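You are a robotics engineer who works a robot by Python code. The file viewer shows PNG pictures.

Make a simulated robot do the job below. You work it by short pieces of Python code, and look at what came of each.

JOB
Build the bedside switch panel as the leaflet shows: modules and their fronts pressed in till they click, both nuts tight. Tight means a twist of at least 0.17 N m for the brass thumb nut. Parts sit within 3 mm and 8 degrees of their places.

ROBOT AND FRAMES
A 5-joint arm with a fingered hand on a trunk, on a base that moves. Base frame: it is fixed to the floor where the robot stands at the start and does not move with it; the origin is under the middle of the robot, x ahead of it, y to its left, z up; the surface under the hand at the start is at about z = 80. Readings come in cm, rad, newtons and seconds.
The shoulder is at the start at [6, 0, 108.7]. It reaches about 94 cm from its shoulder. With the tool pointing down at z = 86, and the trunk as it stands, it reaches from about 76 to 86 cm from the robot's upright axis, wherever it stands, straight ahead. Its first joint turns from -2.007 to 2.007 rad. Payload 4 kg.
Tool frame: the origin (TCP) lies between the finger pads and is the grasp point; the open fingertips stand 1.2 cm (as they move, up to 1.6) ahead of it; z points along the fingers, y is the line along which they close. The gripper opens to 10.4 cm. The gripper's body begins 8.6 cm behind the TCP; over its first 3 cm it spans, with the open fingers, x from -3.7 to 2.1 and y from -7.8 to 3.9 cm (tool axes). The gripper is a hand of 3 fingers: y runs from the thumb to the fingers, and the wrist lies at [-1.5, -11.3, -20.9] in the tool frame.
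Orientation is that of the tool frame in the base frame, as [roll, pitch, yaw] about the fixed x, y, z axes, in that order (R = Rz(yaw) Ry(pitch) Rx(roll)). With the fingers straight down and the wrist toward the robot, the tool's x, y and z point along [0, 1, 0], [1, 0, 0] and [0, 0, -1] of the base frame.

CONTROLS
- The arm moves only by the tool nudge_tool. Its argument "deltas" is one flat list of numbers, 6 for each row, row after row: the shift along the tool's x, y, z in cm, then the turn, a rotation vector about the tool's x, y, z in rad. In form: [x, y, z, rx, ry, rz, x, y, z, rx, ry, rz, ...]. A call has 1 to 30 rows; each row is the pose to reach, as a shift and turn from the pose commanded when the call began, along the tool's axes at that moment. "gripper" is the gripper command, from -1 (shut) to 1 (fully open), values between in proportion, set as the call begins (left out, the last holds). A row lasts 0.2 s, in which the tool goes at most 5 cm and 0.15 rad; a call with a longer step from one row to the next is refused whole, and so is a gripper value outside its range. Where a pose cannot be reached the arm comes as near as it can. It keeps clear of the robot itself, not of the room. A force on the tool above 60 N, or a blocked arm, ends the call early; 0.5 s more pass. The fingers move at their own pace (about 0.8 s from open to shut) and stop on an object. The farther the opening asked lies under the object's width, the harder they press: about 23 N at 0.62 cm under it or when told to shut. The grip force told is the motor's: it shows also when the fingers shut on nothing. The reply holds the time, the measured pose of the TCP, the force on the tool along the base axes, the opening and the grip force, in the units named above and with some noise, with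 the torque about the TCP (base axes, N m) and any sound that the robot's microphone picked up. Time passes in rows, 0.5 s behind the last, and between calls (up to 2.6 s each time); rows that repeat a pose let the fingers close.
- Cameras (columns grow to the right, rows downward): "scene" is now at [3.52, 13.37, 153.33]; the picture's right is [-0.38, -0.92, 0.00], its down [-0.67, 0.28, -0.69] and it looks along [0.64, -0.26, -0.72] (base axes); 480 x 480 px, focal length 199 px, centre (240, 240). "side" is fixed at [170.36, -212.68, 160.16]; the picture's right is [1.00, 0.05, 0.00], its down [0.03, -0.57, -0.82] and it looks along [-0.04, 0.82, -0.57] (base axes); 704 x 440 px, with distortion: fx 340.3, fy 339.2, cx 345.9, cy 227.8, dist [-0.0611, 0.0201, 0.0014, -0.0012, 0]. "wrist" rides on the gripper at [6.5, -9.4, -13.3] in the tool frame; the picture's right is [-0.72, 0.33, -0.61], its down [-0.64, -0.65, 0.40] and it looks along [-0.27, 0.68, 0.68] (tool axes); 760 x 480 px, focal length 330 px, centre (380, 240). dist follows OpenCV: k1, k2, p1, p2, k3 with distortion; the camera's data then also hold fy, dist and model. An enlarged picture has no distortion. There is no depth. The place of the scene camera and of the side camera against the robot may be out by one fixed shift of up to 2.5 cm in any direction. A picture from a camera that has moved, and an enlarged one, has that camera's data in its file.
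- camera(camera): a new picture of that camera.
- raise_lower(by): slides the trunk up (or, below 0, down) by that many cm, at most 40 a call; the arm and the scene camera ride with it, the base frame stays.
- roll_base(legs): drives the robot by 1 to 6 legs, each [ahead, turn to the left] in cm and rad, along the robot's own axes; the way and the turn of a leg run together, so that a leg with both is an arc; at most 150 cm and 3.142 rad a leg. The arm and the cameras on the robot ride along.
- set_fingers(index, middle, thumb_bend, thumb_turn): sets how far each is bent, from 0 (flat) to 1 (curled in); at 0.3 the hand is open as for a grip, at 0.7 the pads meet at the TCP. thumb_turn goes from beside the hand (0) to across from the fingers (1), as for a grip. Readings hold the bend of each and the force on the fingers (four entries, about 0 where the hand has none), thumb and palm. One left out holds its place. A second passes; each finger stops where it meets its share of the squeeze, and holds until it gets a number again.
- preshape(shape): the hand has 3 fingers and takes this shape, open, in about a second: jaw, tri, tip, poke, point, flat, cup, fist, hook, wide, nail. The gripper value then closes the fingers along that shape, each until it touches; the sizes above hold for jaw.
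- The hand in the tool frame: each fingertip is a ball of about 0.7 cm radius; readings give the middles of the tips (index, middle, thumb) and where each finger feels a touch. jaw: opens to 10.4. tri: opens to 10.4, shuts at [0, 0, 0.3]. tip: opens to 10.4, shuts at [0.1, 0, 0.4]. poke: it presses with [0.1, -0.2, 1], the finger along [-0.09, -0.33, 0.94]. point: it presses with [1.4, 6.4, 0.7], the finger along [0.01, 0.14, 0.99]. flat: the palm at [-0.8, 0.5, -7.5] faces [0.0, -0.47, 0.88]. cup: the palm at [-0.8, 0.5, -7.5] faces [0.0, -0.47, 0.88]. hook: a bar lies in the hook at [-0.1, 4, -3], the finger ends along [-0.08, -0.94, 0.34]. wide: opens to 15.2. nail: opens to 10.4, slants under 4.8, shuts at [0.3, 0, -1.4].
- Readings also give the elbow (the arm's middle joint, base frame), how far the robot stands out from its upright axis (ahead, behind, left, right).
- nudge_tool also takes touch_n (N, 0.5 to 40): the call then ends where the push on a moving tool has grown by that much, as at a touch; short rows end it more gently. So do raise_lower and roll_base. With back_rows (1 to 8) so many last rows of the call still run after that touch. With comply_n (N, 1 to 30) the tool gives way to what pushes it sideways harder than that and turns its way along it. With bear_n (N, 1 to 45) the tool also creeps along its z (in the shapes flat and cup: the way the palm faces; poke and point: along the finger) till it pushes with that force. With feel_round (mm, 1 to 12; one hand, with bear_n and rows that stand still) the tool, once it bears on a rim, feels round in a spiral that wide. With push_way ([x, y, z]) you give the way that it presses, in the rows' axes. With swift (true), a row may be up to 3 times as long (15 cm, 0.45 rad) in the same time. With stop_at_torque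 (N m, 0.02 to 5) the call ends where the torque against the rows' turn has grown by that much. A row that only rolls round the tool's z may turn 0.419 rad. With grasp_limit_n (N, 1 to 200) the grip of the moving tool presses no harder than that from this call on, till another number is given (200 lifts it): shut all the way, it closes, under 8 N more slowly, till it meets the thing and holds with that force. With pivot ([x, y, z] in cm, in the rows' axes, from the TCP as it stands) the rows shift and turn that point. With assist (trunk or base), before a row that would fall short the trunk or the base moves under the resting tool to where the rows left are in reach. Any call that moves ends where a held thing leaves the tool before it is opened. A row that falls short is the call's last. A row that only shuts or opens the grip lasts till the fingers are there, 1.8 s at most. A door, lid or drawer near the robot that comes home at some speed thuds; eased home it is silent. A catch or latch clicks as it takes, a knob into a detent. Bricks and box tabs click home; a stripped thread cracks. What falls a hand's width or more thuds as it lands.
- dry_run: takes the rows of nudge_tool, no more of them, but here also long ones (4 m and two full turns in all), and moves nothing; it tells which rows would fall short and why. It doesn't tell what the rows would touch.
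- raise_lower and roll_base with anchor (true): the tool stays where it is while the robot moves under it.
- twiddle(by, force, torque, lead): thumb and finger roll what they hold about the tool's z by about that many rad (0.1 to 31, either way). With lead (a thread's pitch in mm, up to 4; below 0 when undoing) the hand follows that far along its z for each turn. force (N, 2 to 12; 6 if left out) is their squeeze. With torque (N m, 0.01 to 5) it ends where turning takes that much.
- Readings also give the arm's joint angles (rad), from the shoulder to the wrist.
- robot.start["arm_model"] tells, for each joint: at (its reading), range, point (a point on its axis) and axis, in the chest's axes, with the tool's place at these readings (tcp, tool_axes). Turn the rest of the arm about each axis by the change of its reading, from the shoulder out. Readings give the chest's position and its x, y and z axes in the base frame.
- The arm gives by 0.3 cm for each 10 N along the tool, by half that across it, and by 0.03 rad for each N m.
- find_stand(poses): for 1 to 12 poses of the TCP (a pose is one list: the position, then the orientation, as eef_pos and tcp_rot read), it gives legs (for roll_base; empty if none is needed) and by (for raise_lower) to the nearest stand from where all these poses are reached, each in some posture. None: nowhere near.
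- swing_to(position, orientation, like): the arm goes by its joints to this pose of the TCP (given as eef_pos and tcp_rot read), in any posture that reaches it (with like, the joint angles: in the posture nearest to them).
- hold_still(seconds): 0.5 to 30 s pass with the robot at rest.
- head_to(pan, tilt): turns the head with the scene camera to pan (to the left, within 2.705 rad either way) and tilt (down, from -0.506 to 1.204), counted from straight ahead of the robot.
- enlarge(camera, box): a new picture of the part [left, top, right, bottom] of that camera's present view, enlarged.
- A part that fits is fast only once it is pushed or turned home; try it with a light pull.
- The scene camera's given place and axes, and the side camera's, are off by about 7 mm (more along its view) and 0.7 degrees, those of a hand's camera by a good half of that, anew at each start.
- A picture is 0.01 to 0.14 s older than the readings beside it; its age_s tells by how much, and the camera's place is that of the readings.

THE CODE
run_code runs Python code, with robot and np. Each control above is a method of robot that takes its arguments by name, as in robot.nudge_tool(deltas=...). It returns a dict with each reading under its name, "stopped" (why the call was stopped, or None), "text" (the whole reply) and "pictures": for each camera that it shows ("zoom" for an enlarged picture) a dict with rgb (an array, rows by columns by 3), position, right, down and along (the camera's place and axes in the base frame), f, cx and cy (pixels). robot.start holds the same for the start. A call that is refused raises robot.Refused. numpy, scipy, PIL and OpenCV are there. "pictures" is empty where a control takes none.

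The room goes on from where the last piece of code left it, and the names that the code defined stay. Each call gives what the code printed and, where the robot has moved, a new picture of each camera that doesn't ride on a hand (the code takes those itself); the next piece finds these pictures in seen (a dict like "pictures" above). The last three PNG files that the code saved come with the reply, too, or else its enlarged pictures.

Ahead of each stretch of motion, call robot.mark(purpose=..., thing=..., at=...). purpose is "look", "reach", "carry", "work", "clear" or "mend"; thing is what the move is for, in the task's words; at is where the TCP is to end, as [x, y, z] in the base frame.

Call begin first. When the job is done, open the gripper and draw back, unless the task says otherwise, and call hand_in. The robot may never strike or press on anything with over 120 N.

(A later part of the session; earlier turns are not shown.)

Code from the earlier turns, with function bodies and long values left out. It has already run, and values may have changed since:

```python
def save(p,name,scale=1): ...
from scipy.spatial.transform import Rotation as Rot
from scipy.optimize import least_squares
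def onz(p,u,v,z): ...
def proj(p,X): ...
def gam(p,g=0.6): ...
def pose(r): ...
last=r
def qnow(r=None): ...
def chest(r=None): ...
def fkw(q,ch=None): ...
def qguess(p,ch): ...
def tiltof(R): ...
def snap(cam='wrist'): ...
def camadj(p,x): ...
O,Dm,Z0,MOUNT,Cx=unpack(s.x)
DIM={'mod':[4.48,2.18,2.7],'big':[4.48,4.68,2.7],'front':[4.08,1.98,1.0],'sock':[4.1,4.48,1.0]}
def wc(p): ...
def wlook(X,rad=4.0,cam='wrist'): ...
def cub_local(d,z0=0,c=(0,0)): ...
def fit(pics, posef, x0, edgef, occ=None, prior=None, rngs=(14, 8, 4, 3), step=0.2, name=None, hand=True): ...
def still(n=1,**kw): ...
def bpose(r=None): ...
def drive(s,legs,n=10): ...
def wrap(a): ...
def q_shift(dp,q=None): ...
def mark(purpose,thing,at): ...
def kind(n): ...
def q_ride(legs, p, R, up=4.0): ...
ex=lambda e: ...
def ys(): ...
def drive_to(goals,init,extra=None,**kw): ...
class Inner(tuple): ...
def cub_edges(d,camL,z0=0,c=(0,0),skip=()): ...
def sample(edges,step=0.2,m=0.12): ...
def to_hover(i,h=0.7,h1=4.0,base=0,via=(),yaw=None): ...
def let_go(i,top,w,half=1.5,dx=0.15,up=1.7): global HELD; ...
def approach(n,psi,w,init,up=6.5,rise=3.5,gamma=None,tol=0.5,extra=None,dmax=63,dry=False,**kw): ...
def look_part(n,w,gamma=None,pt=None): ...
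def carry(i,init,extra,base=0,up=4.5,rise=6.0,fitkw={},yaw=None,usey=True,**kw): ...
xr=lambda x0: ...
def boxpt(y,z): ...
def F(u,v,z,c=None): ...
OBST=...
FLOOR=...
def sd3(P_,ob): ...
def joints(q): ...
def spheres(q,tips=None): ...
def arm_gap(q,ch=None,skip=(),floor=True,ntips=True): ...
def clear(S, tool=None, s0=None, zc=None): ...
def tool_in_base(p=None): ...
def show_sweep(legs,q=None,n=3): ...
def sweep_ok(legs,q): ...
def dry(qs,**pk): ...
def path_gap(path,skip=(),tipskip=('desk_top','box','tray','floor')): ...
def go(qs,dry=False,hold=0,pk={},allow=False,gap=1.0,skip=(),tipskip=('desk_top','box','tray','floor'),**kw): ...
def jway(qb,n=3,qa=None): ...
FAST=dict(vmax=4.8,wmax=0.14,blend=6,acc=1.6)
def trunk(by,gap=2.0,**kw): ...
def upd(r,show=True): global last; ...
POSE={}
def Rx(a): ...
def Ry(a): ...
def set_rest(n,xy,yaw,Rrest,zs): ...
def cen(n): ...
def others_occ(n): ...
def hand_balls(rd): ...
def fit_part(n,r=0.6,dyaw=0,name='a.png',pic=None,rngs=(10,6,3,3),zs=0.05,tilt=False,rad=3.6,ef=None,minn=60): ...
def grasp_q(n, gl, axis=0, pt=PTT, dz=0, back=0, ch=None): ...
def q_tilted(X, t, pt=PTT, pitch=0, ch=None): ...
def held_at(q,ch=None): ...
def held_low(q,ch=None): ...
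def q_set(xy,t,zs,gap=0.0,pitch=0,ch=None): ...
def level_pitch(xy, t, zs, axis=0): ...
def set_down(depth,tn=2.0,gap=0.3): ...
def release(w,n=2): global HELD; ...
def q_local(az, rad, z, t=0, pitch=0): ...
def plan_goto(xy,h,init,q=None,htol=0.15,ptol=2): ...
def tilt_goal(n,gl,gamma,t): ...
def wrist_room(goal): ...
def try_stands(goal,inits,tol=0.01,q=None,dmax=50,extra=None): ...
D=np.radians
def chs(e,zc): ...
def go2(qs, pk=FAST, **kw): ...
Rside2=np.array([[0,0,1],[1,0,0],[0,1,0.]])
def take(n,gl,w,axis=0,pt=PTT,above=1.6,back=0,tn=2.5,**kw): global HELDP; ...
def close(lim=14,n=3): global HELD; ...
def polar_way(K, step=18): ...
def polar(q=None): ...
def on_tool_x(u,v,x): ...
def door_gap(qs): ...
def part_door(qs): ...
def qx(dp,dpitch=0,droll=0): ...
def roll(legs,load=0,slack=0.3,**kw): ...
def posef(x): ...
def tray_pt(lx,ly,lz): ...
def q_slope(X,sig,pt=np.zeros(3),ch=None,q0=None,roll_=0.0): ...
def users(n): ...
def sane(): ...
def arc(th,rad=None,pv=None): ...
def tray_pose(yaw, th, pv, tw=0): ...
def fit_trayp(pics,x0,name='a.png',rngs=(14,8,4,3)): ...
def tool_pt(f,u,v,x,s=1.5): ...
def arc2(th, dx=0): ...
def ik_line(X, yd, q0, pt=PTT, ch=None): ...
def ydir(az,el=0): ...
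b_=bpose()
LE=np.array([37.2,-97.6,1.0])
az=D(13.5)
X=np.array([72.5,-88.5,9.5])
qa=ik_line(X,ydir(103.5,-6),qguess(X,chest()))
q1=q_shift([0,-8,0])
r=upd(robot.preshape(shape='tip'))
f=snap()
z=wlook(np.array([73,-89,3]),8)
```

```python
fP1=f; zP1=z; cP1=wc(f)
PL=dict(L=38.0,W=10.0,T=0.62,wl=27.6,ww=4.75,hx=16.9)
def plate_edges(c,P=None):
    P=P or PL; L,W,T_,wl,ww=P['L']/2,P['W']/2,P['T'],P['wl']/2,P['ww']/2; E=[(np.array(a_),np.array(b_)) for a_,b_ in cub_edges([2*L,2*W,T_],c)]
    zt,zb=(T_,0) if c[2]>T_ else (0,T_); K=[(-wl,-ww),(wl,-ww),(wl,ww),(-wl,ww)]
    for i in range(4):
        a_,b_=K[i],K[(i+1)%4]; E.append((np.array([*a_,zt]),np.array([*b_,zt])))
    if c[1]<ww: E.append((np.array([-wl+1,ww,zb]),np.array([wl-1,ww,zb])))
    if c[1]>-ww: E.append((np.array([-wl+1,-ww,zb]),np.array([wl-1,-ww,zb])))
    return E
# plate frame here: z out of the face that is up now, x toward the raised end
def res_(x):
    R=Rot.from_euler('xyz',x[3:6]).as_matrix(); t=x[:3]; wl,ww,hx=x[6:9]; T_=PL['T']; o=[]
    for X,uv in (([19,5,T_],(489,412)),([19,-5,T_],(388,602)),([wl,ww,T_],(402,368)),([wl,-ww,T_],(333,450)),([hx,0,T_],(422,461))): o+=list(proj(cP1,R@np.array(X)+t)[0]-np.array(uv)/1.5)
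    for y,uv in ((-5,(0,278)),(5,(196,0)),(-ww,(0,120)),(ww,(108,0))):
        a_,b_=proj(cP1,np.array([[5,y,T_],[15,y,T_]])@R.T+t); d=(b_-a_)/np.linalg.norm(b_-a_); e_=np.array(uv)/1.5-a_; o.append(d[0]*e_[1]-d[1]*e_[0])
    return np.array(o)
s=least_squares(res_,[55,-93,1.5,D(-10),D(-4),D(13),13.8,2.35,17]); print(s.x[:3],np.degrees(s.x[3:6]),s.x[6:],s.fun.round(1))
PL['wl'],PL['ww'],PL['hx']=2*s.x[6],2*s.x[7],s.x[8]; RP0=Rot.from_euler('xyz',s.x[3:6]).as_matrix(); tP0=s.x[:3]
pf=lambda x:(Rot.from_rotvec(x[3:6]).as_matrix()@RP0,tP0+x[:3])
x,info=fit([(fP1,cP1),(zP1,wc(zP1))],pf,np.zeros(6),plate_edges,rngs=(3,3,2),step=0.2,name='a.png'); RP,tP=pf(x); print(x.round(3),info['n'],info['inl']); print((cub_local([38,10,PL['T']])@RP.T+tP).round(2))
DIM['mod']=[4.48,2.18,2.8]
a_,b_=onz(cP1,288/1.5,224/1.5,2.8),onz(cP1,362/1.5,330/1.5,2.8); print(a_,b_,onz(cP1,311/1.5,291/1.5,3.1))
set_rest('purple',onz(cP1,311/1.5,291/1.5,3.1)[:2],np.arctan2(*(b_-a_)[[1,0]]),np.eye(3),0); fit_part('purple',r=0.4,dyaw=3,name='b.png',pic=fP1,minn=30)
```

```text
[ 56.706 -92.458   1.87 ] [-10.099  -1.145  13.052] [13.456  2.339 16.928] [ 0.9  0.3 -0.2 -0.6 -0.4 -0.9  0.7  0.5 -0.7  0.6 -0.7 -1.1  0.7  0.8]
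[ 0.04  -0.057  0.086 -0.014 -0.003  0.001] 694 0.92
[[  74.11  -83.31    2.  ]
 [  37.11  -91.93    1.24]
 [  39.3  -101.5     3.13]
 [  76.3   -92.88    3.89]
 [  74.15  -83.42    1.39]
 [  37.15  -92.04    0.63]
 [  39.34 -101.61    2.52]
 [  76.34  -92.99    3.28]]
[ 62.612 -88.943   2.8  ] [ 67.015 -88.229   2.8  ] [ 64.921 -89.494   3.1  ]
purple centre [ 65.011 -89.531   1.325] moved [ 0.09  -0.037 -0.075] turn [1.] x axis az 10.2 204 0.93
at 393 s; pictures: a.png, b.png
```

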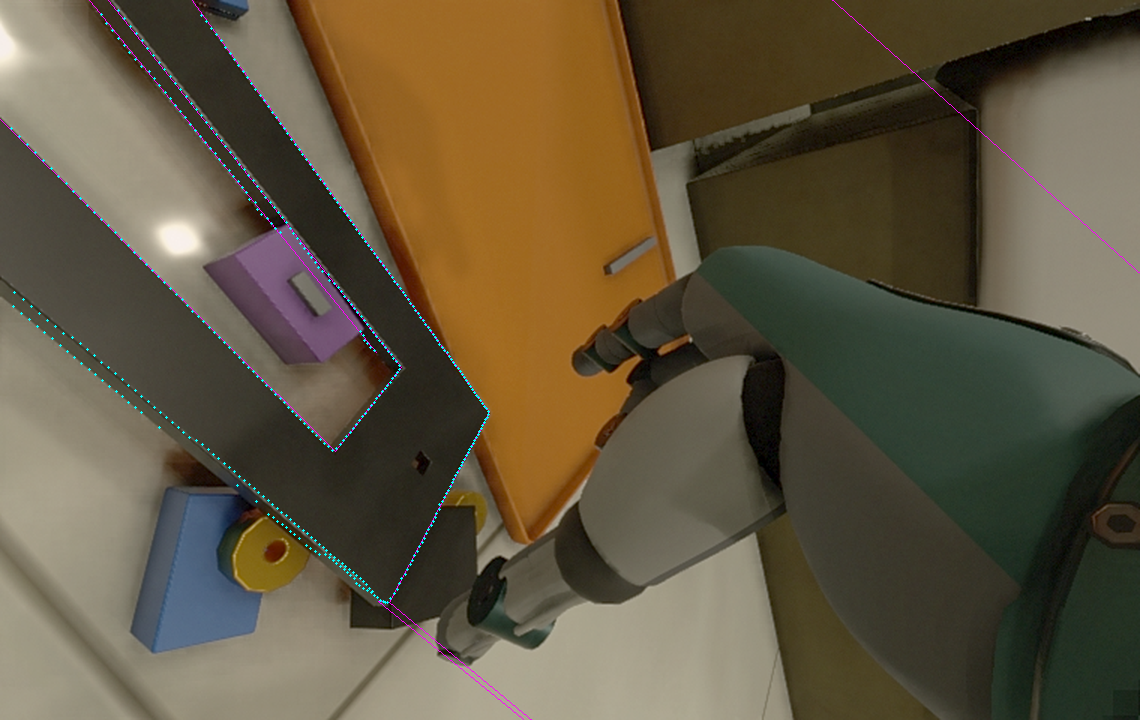

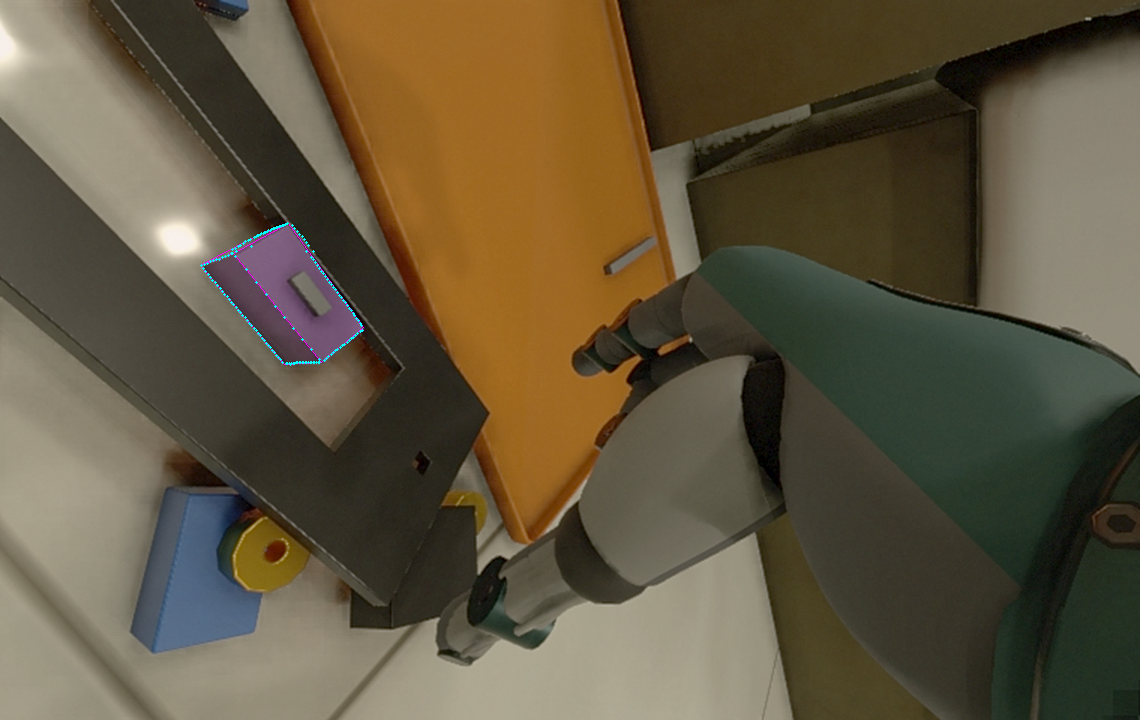

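```python
cz=wc(zP1); n2=onz(cz,356/1.5,461/1.5,3.33); print('nut2',n2,RP.T@(n2-tP))
print('blue top corners',[onz(cz,u/1.5,v/1.5,2.18).round(2) for u,v in ((193,354),(126,652),(316,615))])
A_,B_,C_=[onz(cz,u/1.5,v/1.5,2.18) for u,v in ((193,354),(126,652),(316,615))]; nb=(C_-B_)/np.linalg.norm(C_-B_)
set_rest('blue',((A_+C_)/2)[:2],np.arctan2(nb[1],nb[0]),Rside2,0); fit_part('blue',r=0.3,dyaw=3,name='a.png',pic=zP1,minn=30); print(POSE['blue'][0].round(2))
s_=wlook(np.array([78,-91,1]),5,'side'); save(gam(s_,0.45),'b.png',1.5); cs=camadj(s_,Cx['D'])
z2=wlook(np.array([79,-91,2]),4); save(gam(z2,0.45),'c.png',1.5); cz2=wc(z2)
print(proj(cs,np.array([n2,RP@[19,-5,0.62]+tP,B_]))*1.5)
```

```text
nut2 [ 71.863 -94.76    3.33 ] [14.237 -5.722  0.01 ]
blue top corners [array([ 69.07, -95.49,   2.18]), array([ 72.51, -98.33,   2.18]), array([ 74.29, -96.29,   2.18])]
blue centre [ 71.754 -95.869   1.005] moved [ 0.07   0.016 -0.085] turn [0.6] x axis az 139.5 166 0.93
[[-0.76  0.    0.65]
 [ 0.65  0.    0.76]
 [ 0.    1.    0.  ]]
[[420.09  320.924]
 [496.948 294.971]
 [409.835 378.445]]
at 395 s; pictures: a.png, b.png, c.png
```

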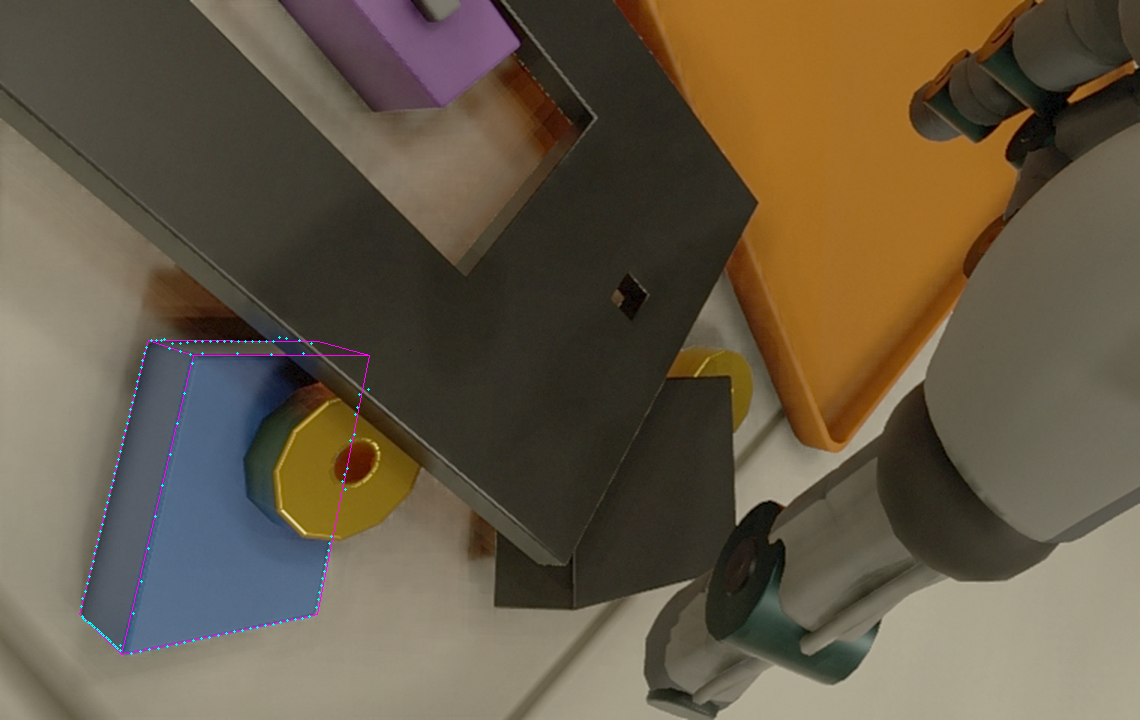

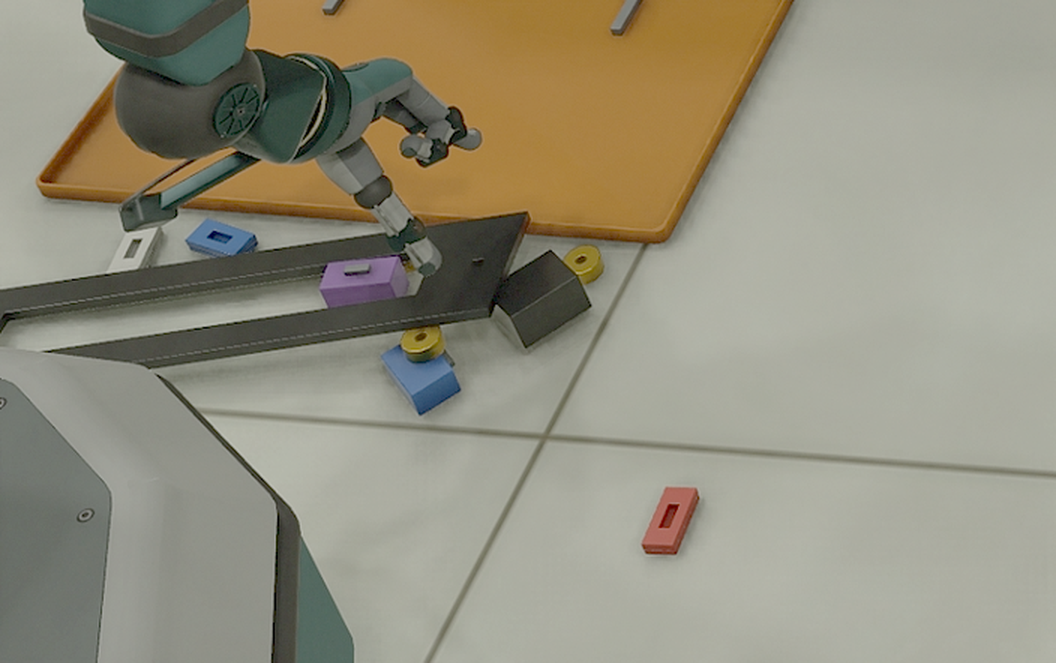

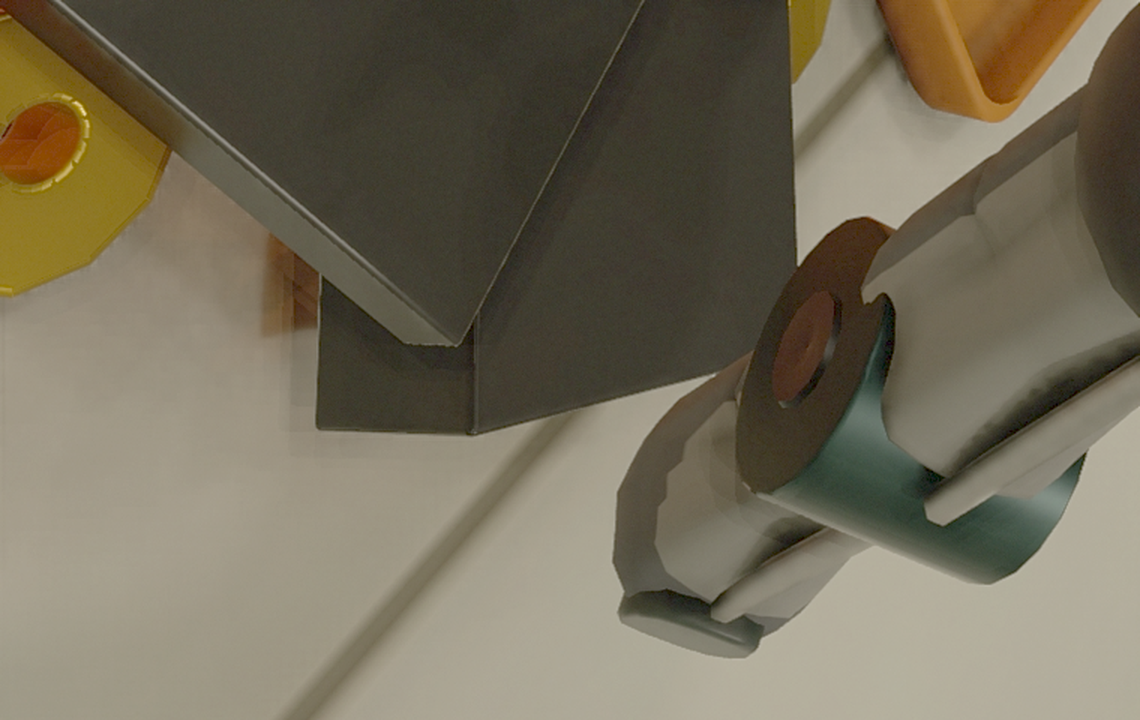

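```python
tP=tP+[0,0,0.08]
def plate_pt(x,y,z): return tP+RP@np.array([x,y,z])
UP=RP[:,1]*[1,1,0]; UP/=np.linalg.norm(UP); EP=plate_pt(0,-5,0); print(EP,UP)
legs=[[-14.3,0.25]]; e=drive(bpose(),legs)[-1]; ch=chs(e,chest()[0][2]); print(e[:2],np.degrees(e[2]))
TT=np.array([0.2,-0.6,0.22])
def yd_(sig): return UP*np.sin(D(sig))+np.array([0,0,np.cos(D(sig))])
for X,sg in ((np.r_[(EP-UP*2.0)[:2],6],72),(np.r_[(EP-UP*1.4)[:2],1.8],70),(np.r_[(EP+UP*1.3)[:2],1.55],60)):
    q=ik_line(X,yd_(sg),qguess(X,ch),pt=TT,ch=ch); p,R=fkw(q,ch); print(q.round(2),arm_gap(q,ch,ntips=False),(R.T@RP[:,0]).round(2))
OBST['pile']=([(30,-90),(39,-102.5),(75,-99),(83,-91),(82,-84),(30,-80)],0,4.2); FLOOR.pop('blue',None)
X=np.r_[(EP-UP*1.0)[:2],12]; qr=ik_line(X,yd_(74),qguess(X,ch),pt=TT,ch=ch); print(arm_gap(qr)); show_sweep(legs,qr,2)
```

```text
[ 57.842 -97.302   2.98 ] [-0.223  0.975 -0.   ]
[  57.626 -149.978] 99.40185444672677
[ 0.21  1.7   1.71 -1.26 -0.32] (0.4, 'own base', 'wrist') [-0.97  0.01  0.26]
[ 0.2   1.84  1.52 -1.25 -0.31] (0.4, 'own base', 'wrist') [-0.96  0.01  0.27]
[ 0.19  1.95  1.36 -1.37 -0.28] (0.6, 'own base', 'wrist') [-0.96  0.01  0.28]
(1.9, 'own base', 'wrist')
  base   57.1 -135.7   85  tool   70.4  -85.2 (2.0, 'own base', 'wrist')
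  base   56.9 -142.9   92  tool   63.9  -91.1 (2.0, 'own base', 'wrist')
  base   57.6 -150.0   99  tool   58.1  -97.8 (2.0, 'own base', 'wrist')
at 395 s; pictures: none, as the robot has not moved
```

```python
mark('mend','cover plate',EP)
roll(legs,slack=1.6)
upd(robot.preshape(shape='jaw'))
r=upd(robot.set_fingers(index=0.3,middle=0.3,thumb_bend=0.71)); print(r['fingertips'])
X=np.r_[(EP-UP*1.6)[:2],6]; qa=ik_line(X,yd_(72),qnow(),pt=TT); print(arm_gap(qa))
r=go([qa],pk=dict(vmax=2.5,vend=0.4,acc=0.6),gap=0.2); print(r['fingertips'])
f=snap(); fP2=f
pf=lambda x:(Rot.from_rotvec(x[3:6]).as_matrix()@RP,tP+x[:3])
x,info=fit([(fP2,wc(fP2)),(zP1,wc(zP1))],pf,np.zeros(6),plate_edges,rngs=(6,3,2),step=0.2,name='a.png'); print(x.round(3),info['n'],info['inl'])
```

```text
t396 p[60.96, -100.5, 9.87] F[0.7, 0.0, 0.0] w9.51 g0
base [  57.61 -150.22] 99.4 planned [  57.63 -149.98] 99.4 read [57.77, -150.38, 1.735]
t397 p[60.91, -100.48, 9.87] F[0.0, 0.5, -0.3] w9.30 g0
t399 p[60.91, -100.48, 9.87] F[0.07, 0.14, -0.16] w5.28 g0
[[0.63, 5.71, 0.34], [-1.08, 5.9, 0.36], [0.61, -1.05, 0.43]]
(0.6, 'pile', 'thumb')
t401 p[58.19, -98.35, 6.41] F[-0.3, 1.2, 0.2] w5.14 g0
[[0.63, 5.71, 0.34], [-1.08, 5.9, 0.36], [0.56, -0.99, 0.41]]
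[-0.299 -0.159  0.053 -0.014 -0.02  -0.006] 861 0.97
at 401 s; pictures: scene, side, a.png
```

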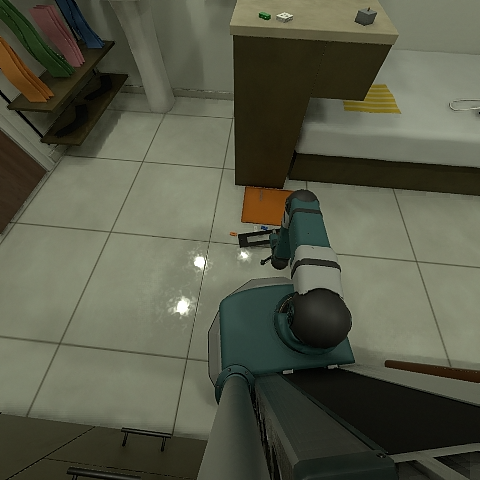

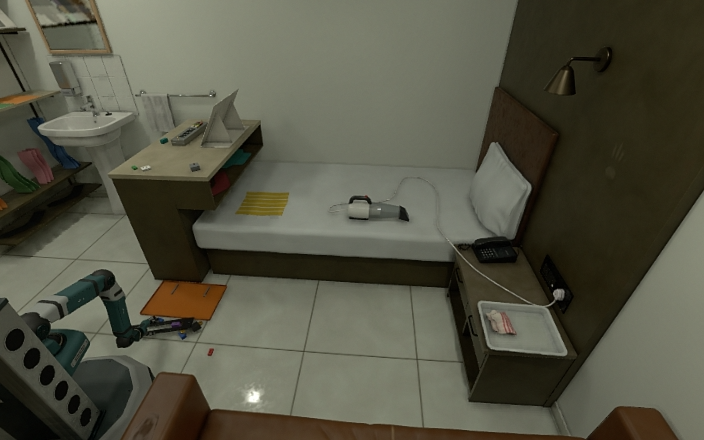

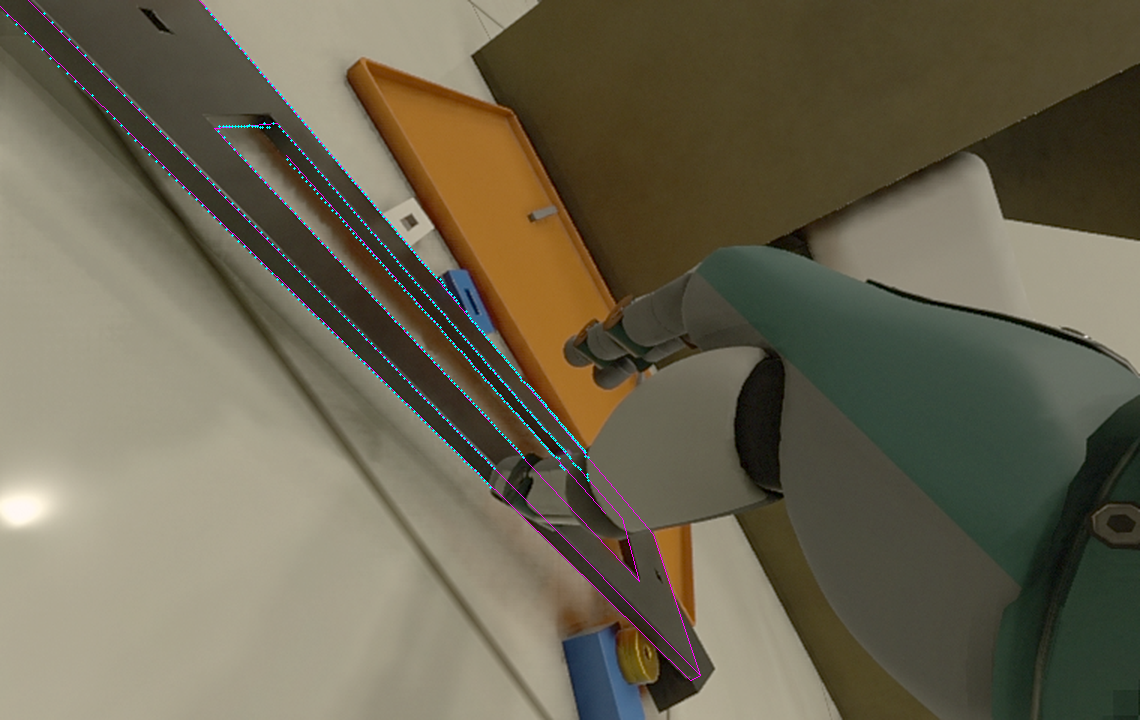

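```python
RP,tP=pf(x); UP=RP[:,1]*[1,1,0]; UP/=np.linalg.norm(UP); EP=plate_pt(0,-5,0); print(EP,UP,plate_pt(0,5,0))
TT=np.array(last['fingertips'][2]); TF=np.array(last['fingertips'])
w1=ik_line(np.r_[(EP-UP*1.3)[:2],2.0],yd_(70),qnow(),pt=TT); w2=ik_line(np.r_[(EP+UP*1.2)[:2],1.6],yd_(60),qnow(),pt=TT)
for q in (w1,w2):
    p,R=fkw(q); print((((TF@R.T+p)-tP)@RP).round(1).tolist(),arm_gap(q,skip=('pile',),ntips=False))
r=go([w1,w2],pk=dict(vmax=1.0,wmax=0.05,vend=0.2,acc=0.35,blend=0.8),touch_n=1.5,gap=0.0,skip=('pile','tray')); print(r['fingertips'])
f=snap(); save(gam(f,0.5),'a.png',1.5); save(gam(wlook(pose(last)[0],8,'side'),0.7),'b.png',1.5)
```

```text
[ 57.497 -97.453   3.12 ] [-0.215  0.977 -0.   ] [ 55.397 -87.896   1.057]
[[-0.0, -0.4, 2.2], [1.7, -0.5, 2.6], [-0.1, -6.0, -1.4]] (0.9, 'own base', 'wrist')
[[0.0, 1.4, 3.3], [1.7, 1.3, 3.7], [-0.0, -3.5, -1.2]] (0.8, 'own base', 'wrist')
t404 p[57.54, -95.62, 2.54] F[0.3, -0.1, -1.3] w5.14 g0 touch: [None, None, [0.45, -0.77, -0.84]]
[[0.63, 5.71, 0.34], [-1.08, 5.9, 0.36], [0.49, -1.04, 0.22]]
at 404 s; pictures: scene, side, a.png, b.png
```

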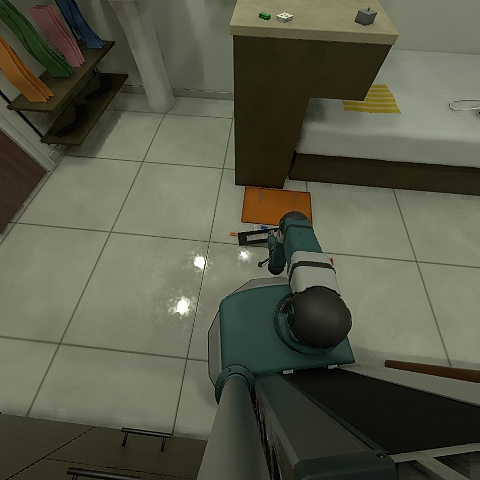

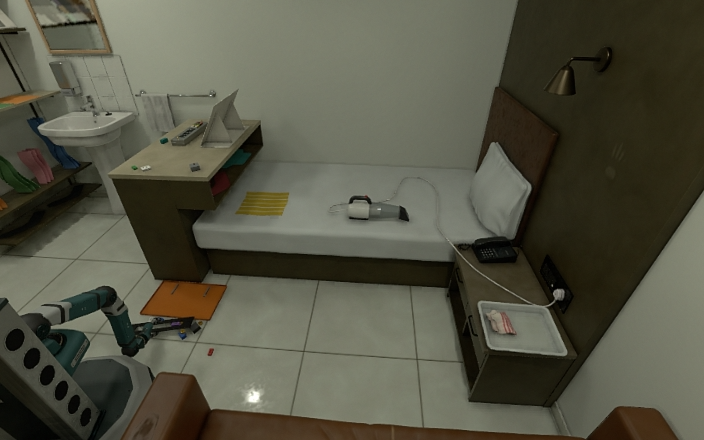

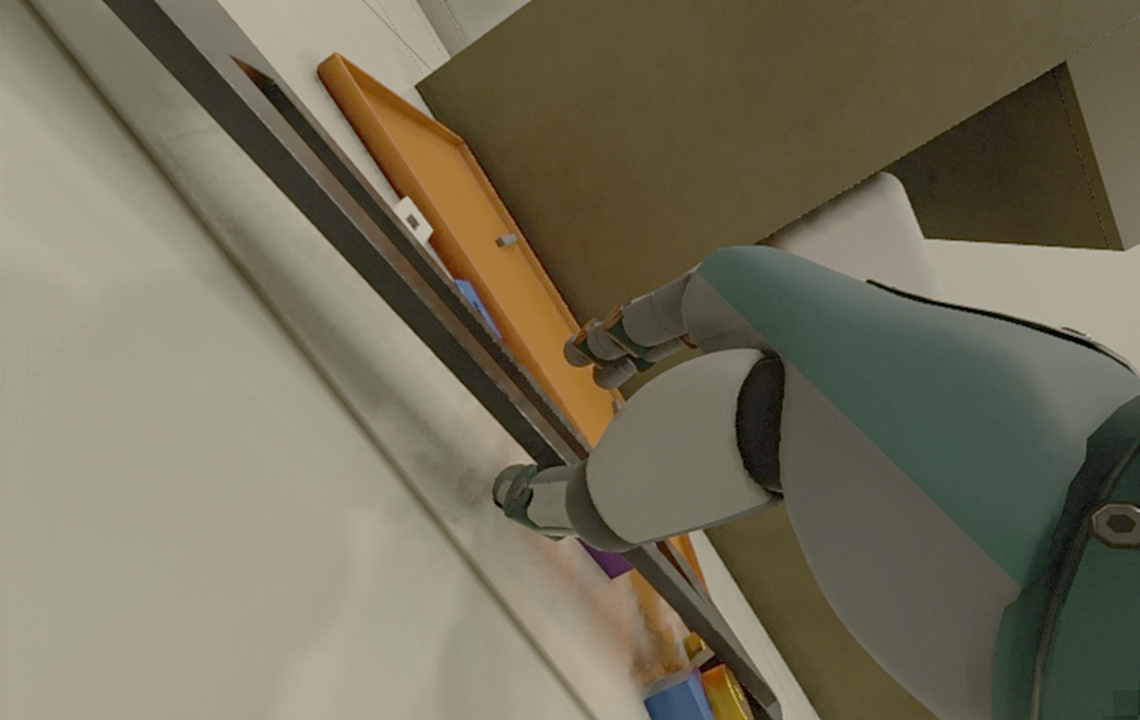

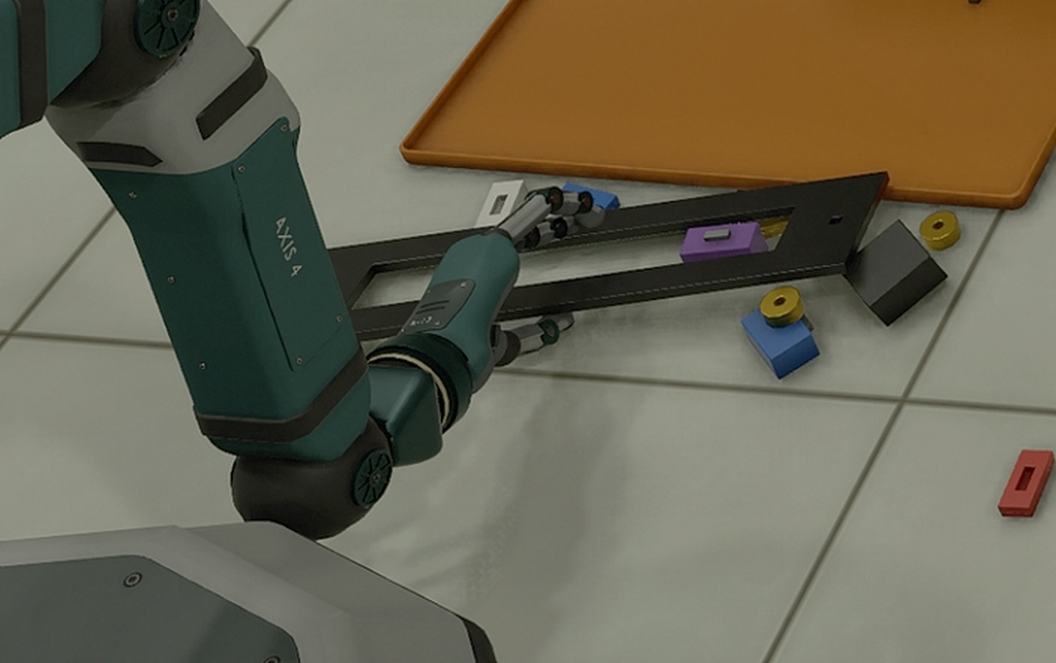

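```python
TT=np.array([0.52,-1.02,0.32]); p,R=pose(last); B0=p+R@TT; PVp=plate_pt(0,5,0); d=B0-PVp; rad=np.hypot(d@UP,d[2]); a0=np.degrees(np.arctan2(d[2],-d@UP)); sd=d-UP*(d@UP); sd[2]=0; print(rad,a0)
def parc(a_,r_): return PVp+sd+r_*(-np.cos(D(a_))*UP+np.sin(D(a_))*np.array([0,0,1.]))
way=[ik_line(parc(a_,rad-dr),yd_(sg),qnow(),pt=TT) for a_,dr,sg in ((12,0.1,60),(20,0.2,59),(29,0.25,57),(38.5,0.3,55))]
r=go(way,pk=dict(vmax=0.7,wmax=0.04,vend=0.25,acc=0.2,blend=0.6),gap=0.0,skip=('pile','tray'),hold=1); print(r['fingertips'],r['finger forces'])
f=snap(); save(gam(f,0.5),'a.png',1.5); save(gam(wlook(pose(last)[0],8,'side'),0.7),'b.png',1.5)
```

```text
8.677669920974195 3.8104444780191637
t407 p[57.19, -93.68, 7.28] F[-0.2, -0.7, -0.5] w4.01 g1 touch: [None, None, [0.17, 0.89, -0.23]]
[[0.63, 5.71, 0.34], [-1.08, 5.9, 0.36], [0.22, 0.12, -0.25]] [0.0, 0.0, 0.1, 0.0, 0.5, 0.1]
at 407 s; pictures: scene, side, a.png, b.png
```

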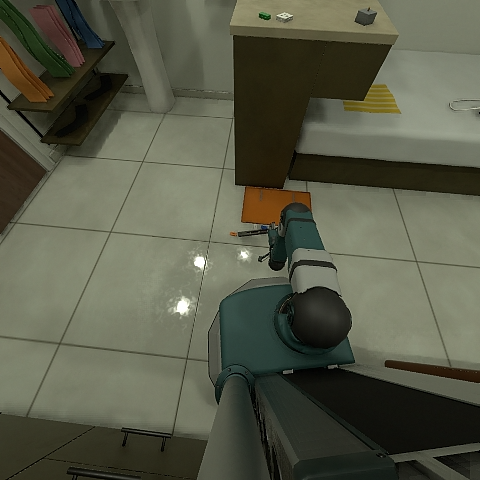

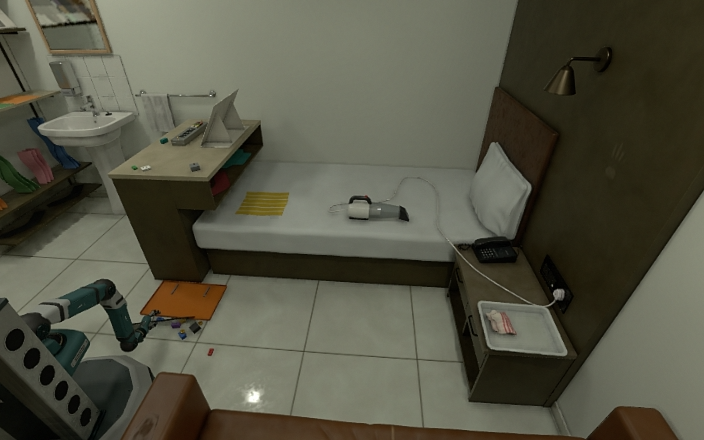

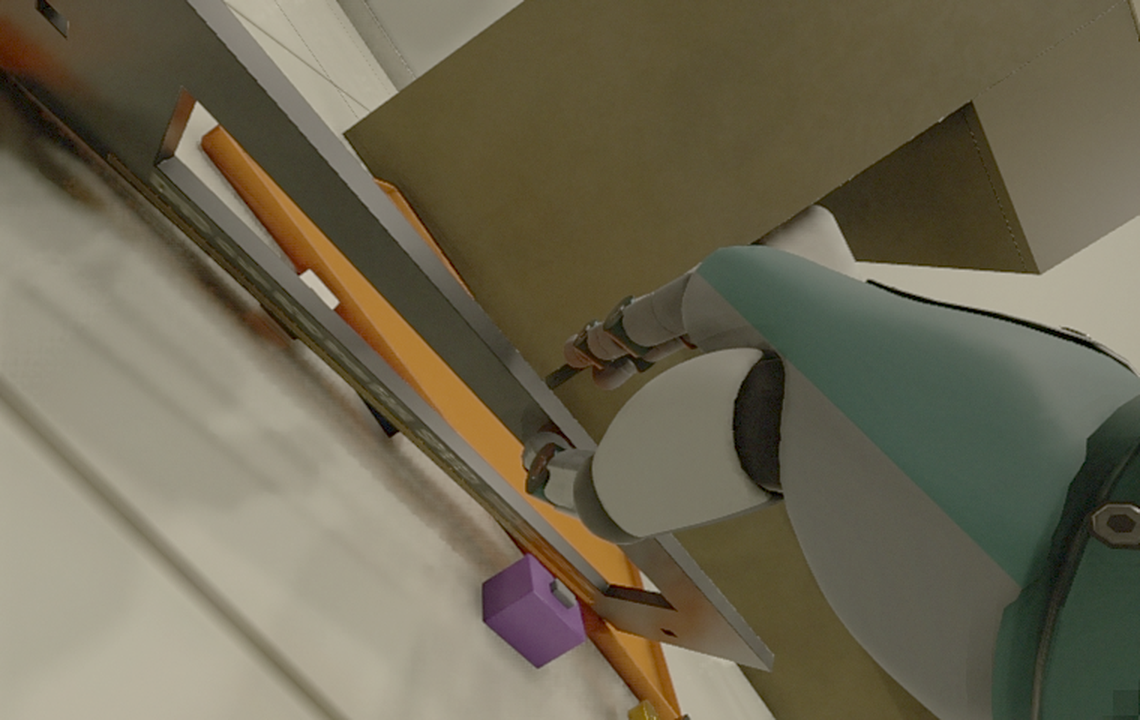

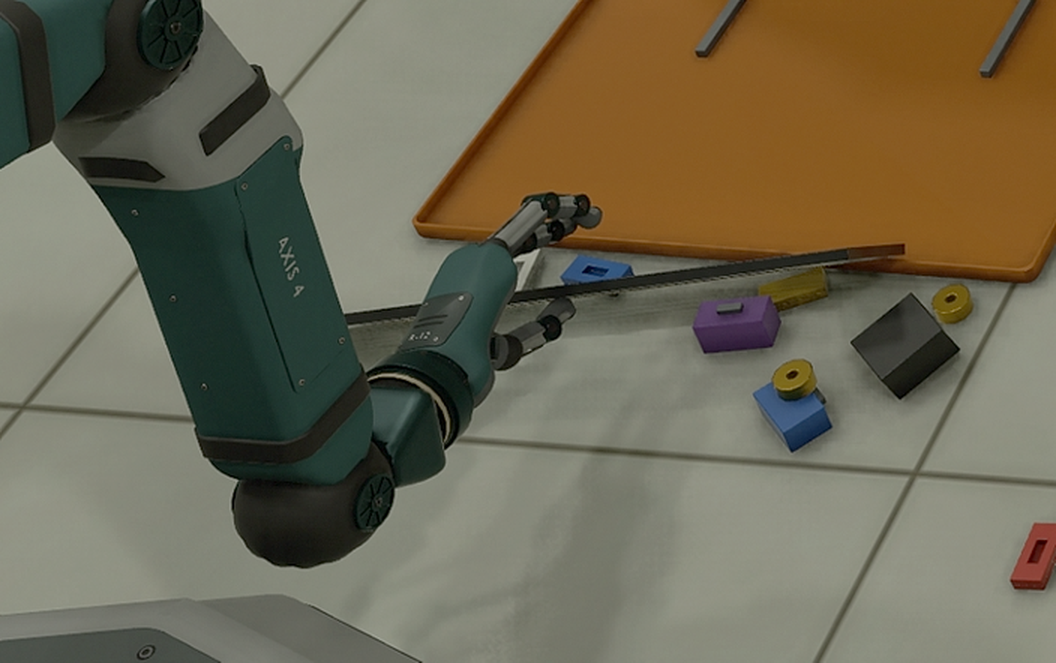

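```python
fP3=f; c3=wc(f); T_=PL['T']; wl=PL['wl']/2; ww=PL['ww']/2
def res3(x):
    R=Rot.from_rotvec(x[3:6]).as_matrix()@RP@Rx(-D(35)); t=tP+[0,0,2.5]+x[:3]; wl2=x[6]; o=[]
    for X,uv in (([19,-5,0],(768,670)),([19,-5,T_],(774,657)),([wl,-ww,0],(674,609)),([wl,ww,0],(604,596)),([-wl2,-ww,0],(182,88)),([-wl2,ww,0],(157,166)),([PL['hx'],0,0],(668,633)),([-x[7],0,0],(50,18))): o+=list(proj(c3,R@np.array(X)+t)[0]-np.array(uv)/1.5)
    for z,uv in ((0,(186,0)),(T_,(221,0)),(0,(590,470)),(T_,(598,445))):
        a_,b_=proj(c3,np.array([[-5,-5,z],[5,-5,z]])@R.T+t); d=(b_-a_)/np.linalg.norm(b_-a_); e_=np.array(uv)/1.5-a_; o.append(d[0]*e_[1]-d[1]*e_[0])
    return np.array(o)
s=least_squares(res3,[0,0,0,0,0,0,13.5,17],loss='soft_l1'); print(s.x.round(2),s.fun.round(1))
RP3=Rot.from_rotvec(s.x[3:6]).as_matrix()@RP@Rx(-D(35)); tP3=tP+[0,0,2.5]+s.x[:3]
pf3=lambda x:(Rot.from_rotvec(x[3:6]).as_matrix()@RP3,tP3+x[:3])
x,info=fit([(fP3,c3)],pf3,np.zeros(6),plate_edges,rngs=(4,3,2),step=0.2,name='a.png'); RP3,tP3=pf3(x); print(x.round(3),info['n'],info['inl'])
p,R=pose(last); print((R.T@RP3).round(2),'slope',np.degrees(np.arcsin(-RP3[2,1])))
for X in (last['fingertips'][2],[0.65,1.2,0.35],[-1.1,1.2,0.35],[0.1,-0.8,0.3]): print(X,(RP3.T@(p+R@np.array(X)-tP3)).round(2))
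```

```text
[-0.37  2.5  -0.02 -0.04 -0.02 -0.03 14.03 17.31] [ 1.9  0.2 -0.9  0.4  1.  -0.1 -0.7 -0.4  0.6  0.3 -3.6 -0.  -0.1 -0.4  0.6 -0.6  0.4 -2.5  3.2 -2.7]
[ 0.211 -0.855  0.425  0.04   0.007  0.001] 656 0.91
[[-0.97  0.24 -0.02]
 [ 0.02  0.14  0.99]
 [ 0.24  0.96 -0.14]] slope 47.022996038866424
[0.22, 0.12, -0.25] [ 0.19 -3.72 -0.34]
[0.65, 1.2, 0.35] [-0.07 -2.89  0.63]
[-1.1, 1.2, 0.35] [ 1.63 -3.3   0.67]
[0.1, -0.8, 0.3] [ 0.42 -3.35 -1.33]
at 407 s; pictures: a.png
```

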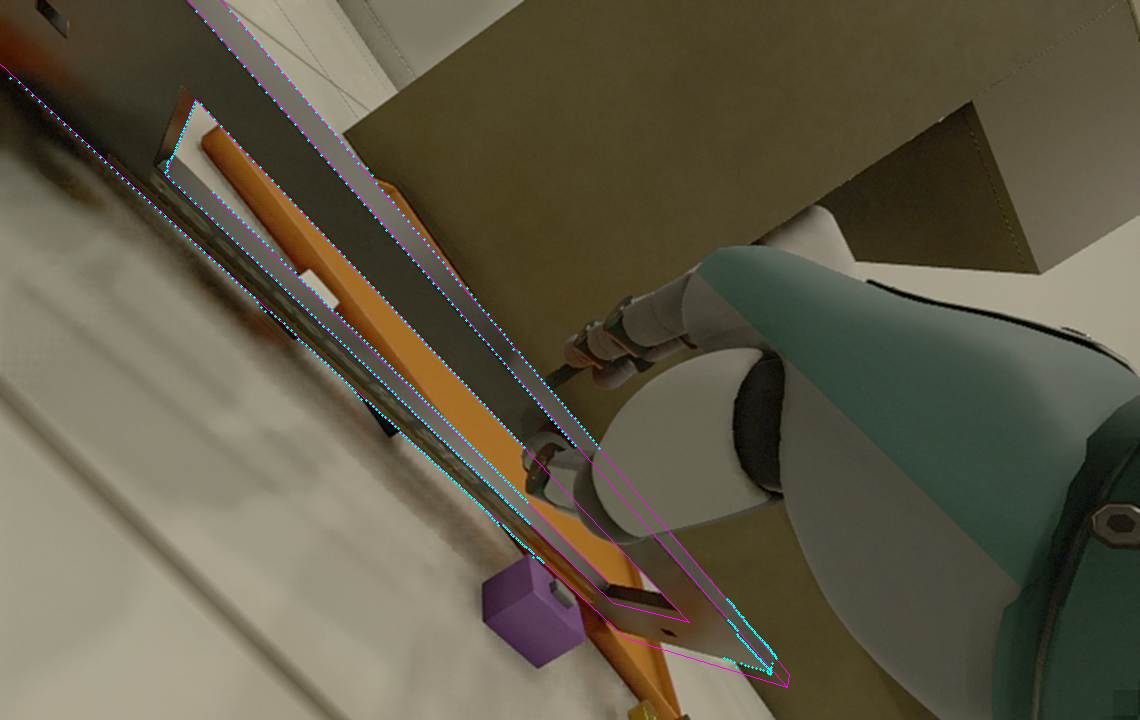

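```python
r=upd(robot.set_fingers(index=0.85,middle=0.85,thumb_bend=0.76)); print(r['fingertips'],r['finger forces'],r['bend'])
r=upd(robot.hold_still(seconds=1.0)); print(r['fingertips'],r['finger forces'],r['bend'])
f=snap(); save(gam(f,0.5),'a.png',1.5); save(gam(wlook(pose(last)[0],8,'side'),0.7),'b.png',1.5)
```

```text
t408 p[57.18, -93.69, 7.26] F[-0.11, -0.59, -0.63] w1.03 g2 touch: [[0.89, 2.03, 0.81], [-1.05, 2.04, 0.34], [0.38, 1.19, -0.23]]
[[0.81, 2.73, 0.86], [-1.03, 2.61, 0.35], [0.36, 0.42, -0.31]] [0.8, 1.0, 0.0, 0.0, 2.1, 0.0] [0.5, 0.56, 0.77, 1.0]
t409 p[57.14, -93.7, 7.27] F[0.03, -0.23, -0.07] w0.74 g6 touch: [[0.81, 1.48, 0.77], [-1.04, 1.32, 0.03], [0.26, 0.53, 0.03]]
[[0.73, 1.99, 0.81], [-1.06, 1.7, 0.02], [0.23, -0.06, 0.06]] [2.0, 4.2, 0.0, 0.1, 6.6, 0.1] [0.55, 0.65, 0.74, 1.0]
at 410 s; pictures: scene, side, a.png, b.png
```

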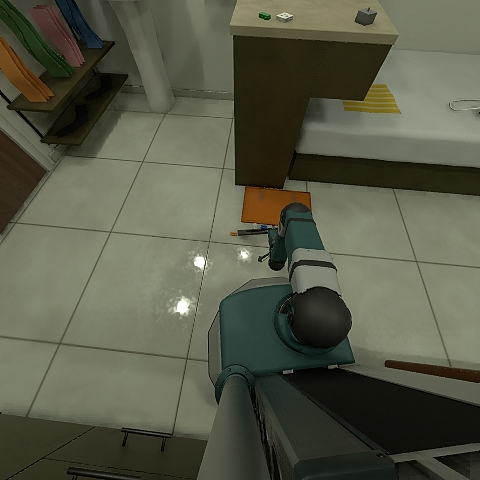

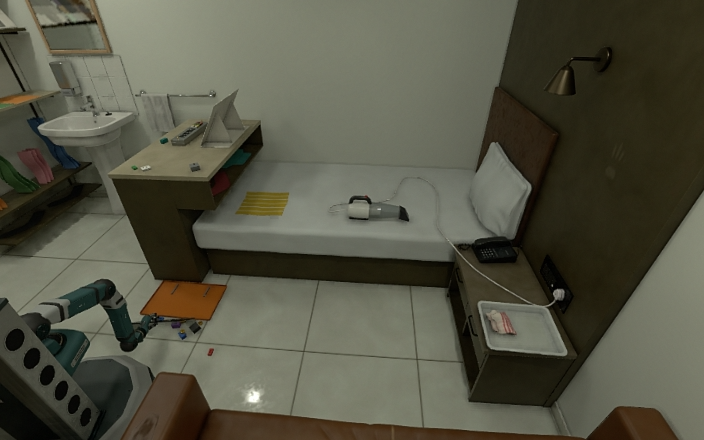

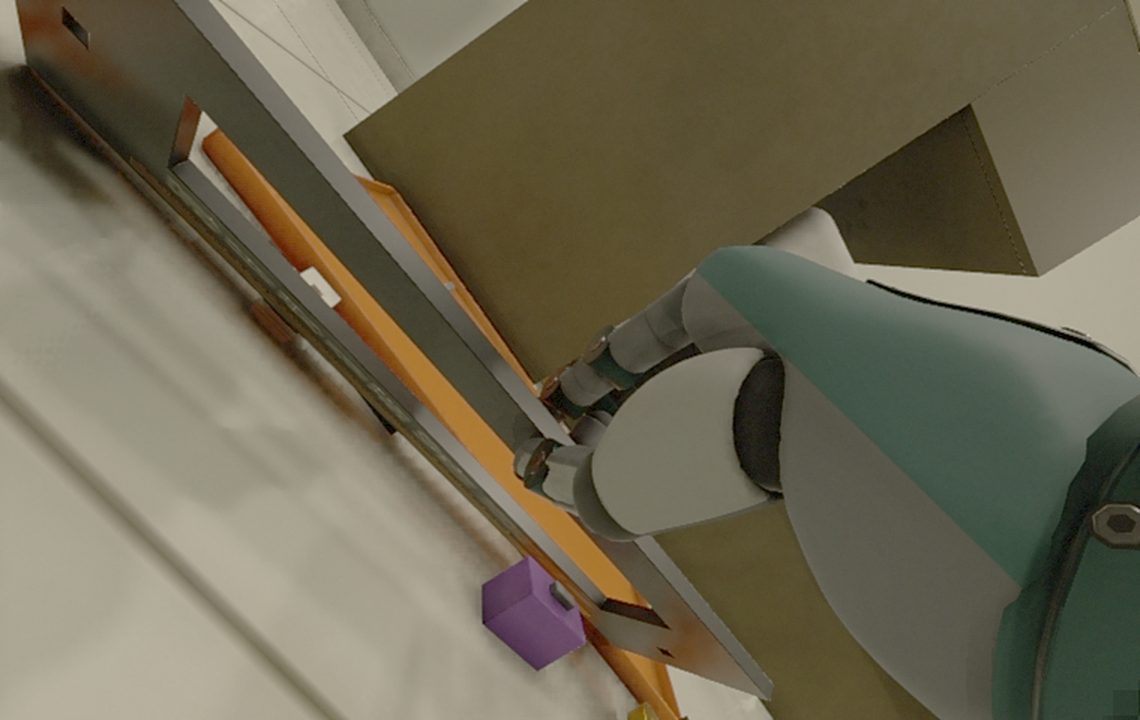

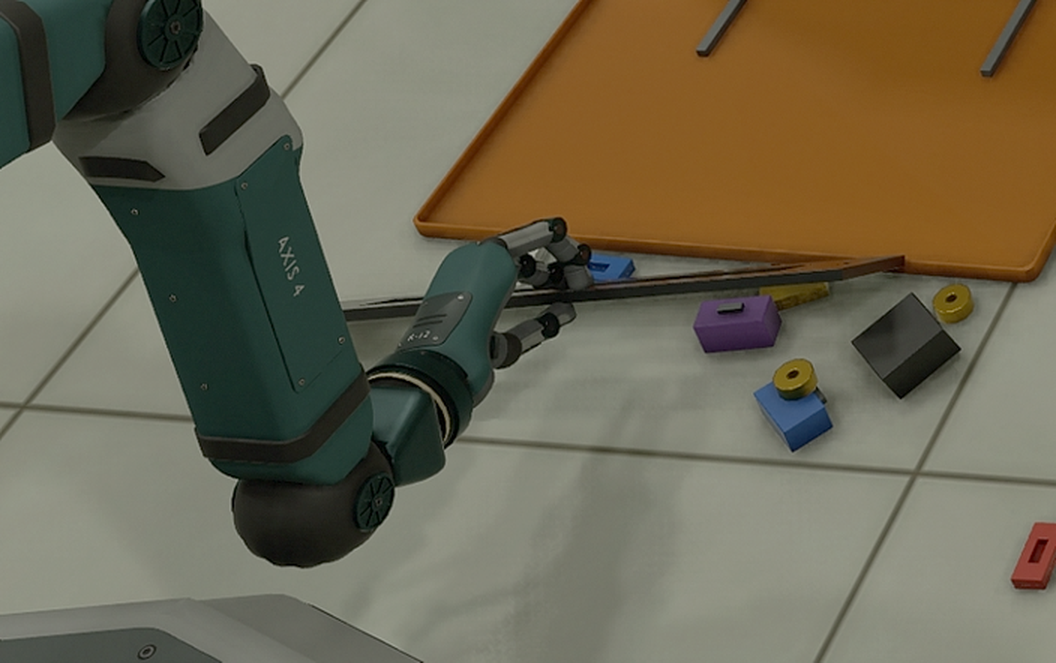

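```python
r=still(4,gripper=-1,grasp_limit_n=18); print(r['fingertips'],r['finger forces'],r['bend'],r['moment'])
f=snap(); save(gam(f,0.5),'a.png',1.5); save(gam(wlook(pose(last)[0],8,'side'),0.7),'b.png',1.5)
```

```text
t411 p[57.26, -93.65, 7.31] F[0.34, -0.26, 0.92] w0.60 g18 touch: [[0.76, 0.98, 0.69], None, [0.24, 0.08, 0.15]]
[[0.86, 1.39, 0.74], [-1.07, 1.6, 0.2], [0.21, -0.43, 0.29]] [17.7, 0.0, 0.0, 0.0, 16.6, 0.1] [0.61, 0.65, 0.72, 1.0] [0.18, 0.09, -0.07]
at 411 s; pictures: scene, side, a.png, b.png
```

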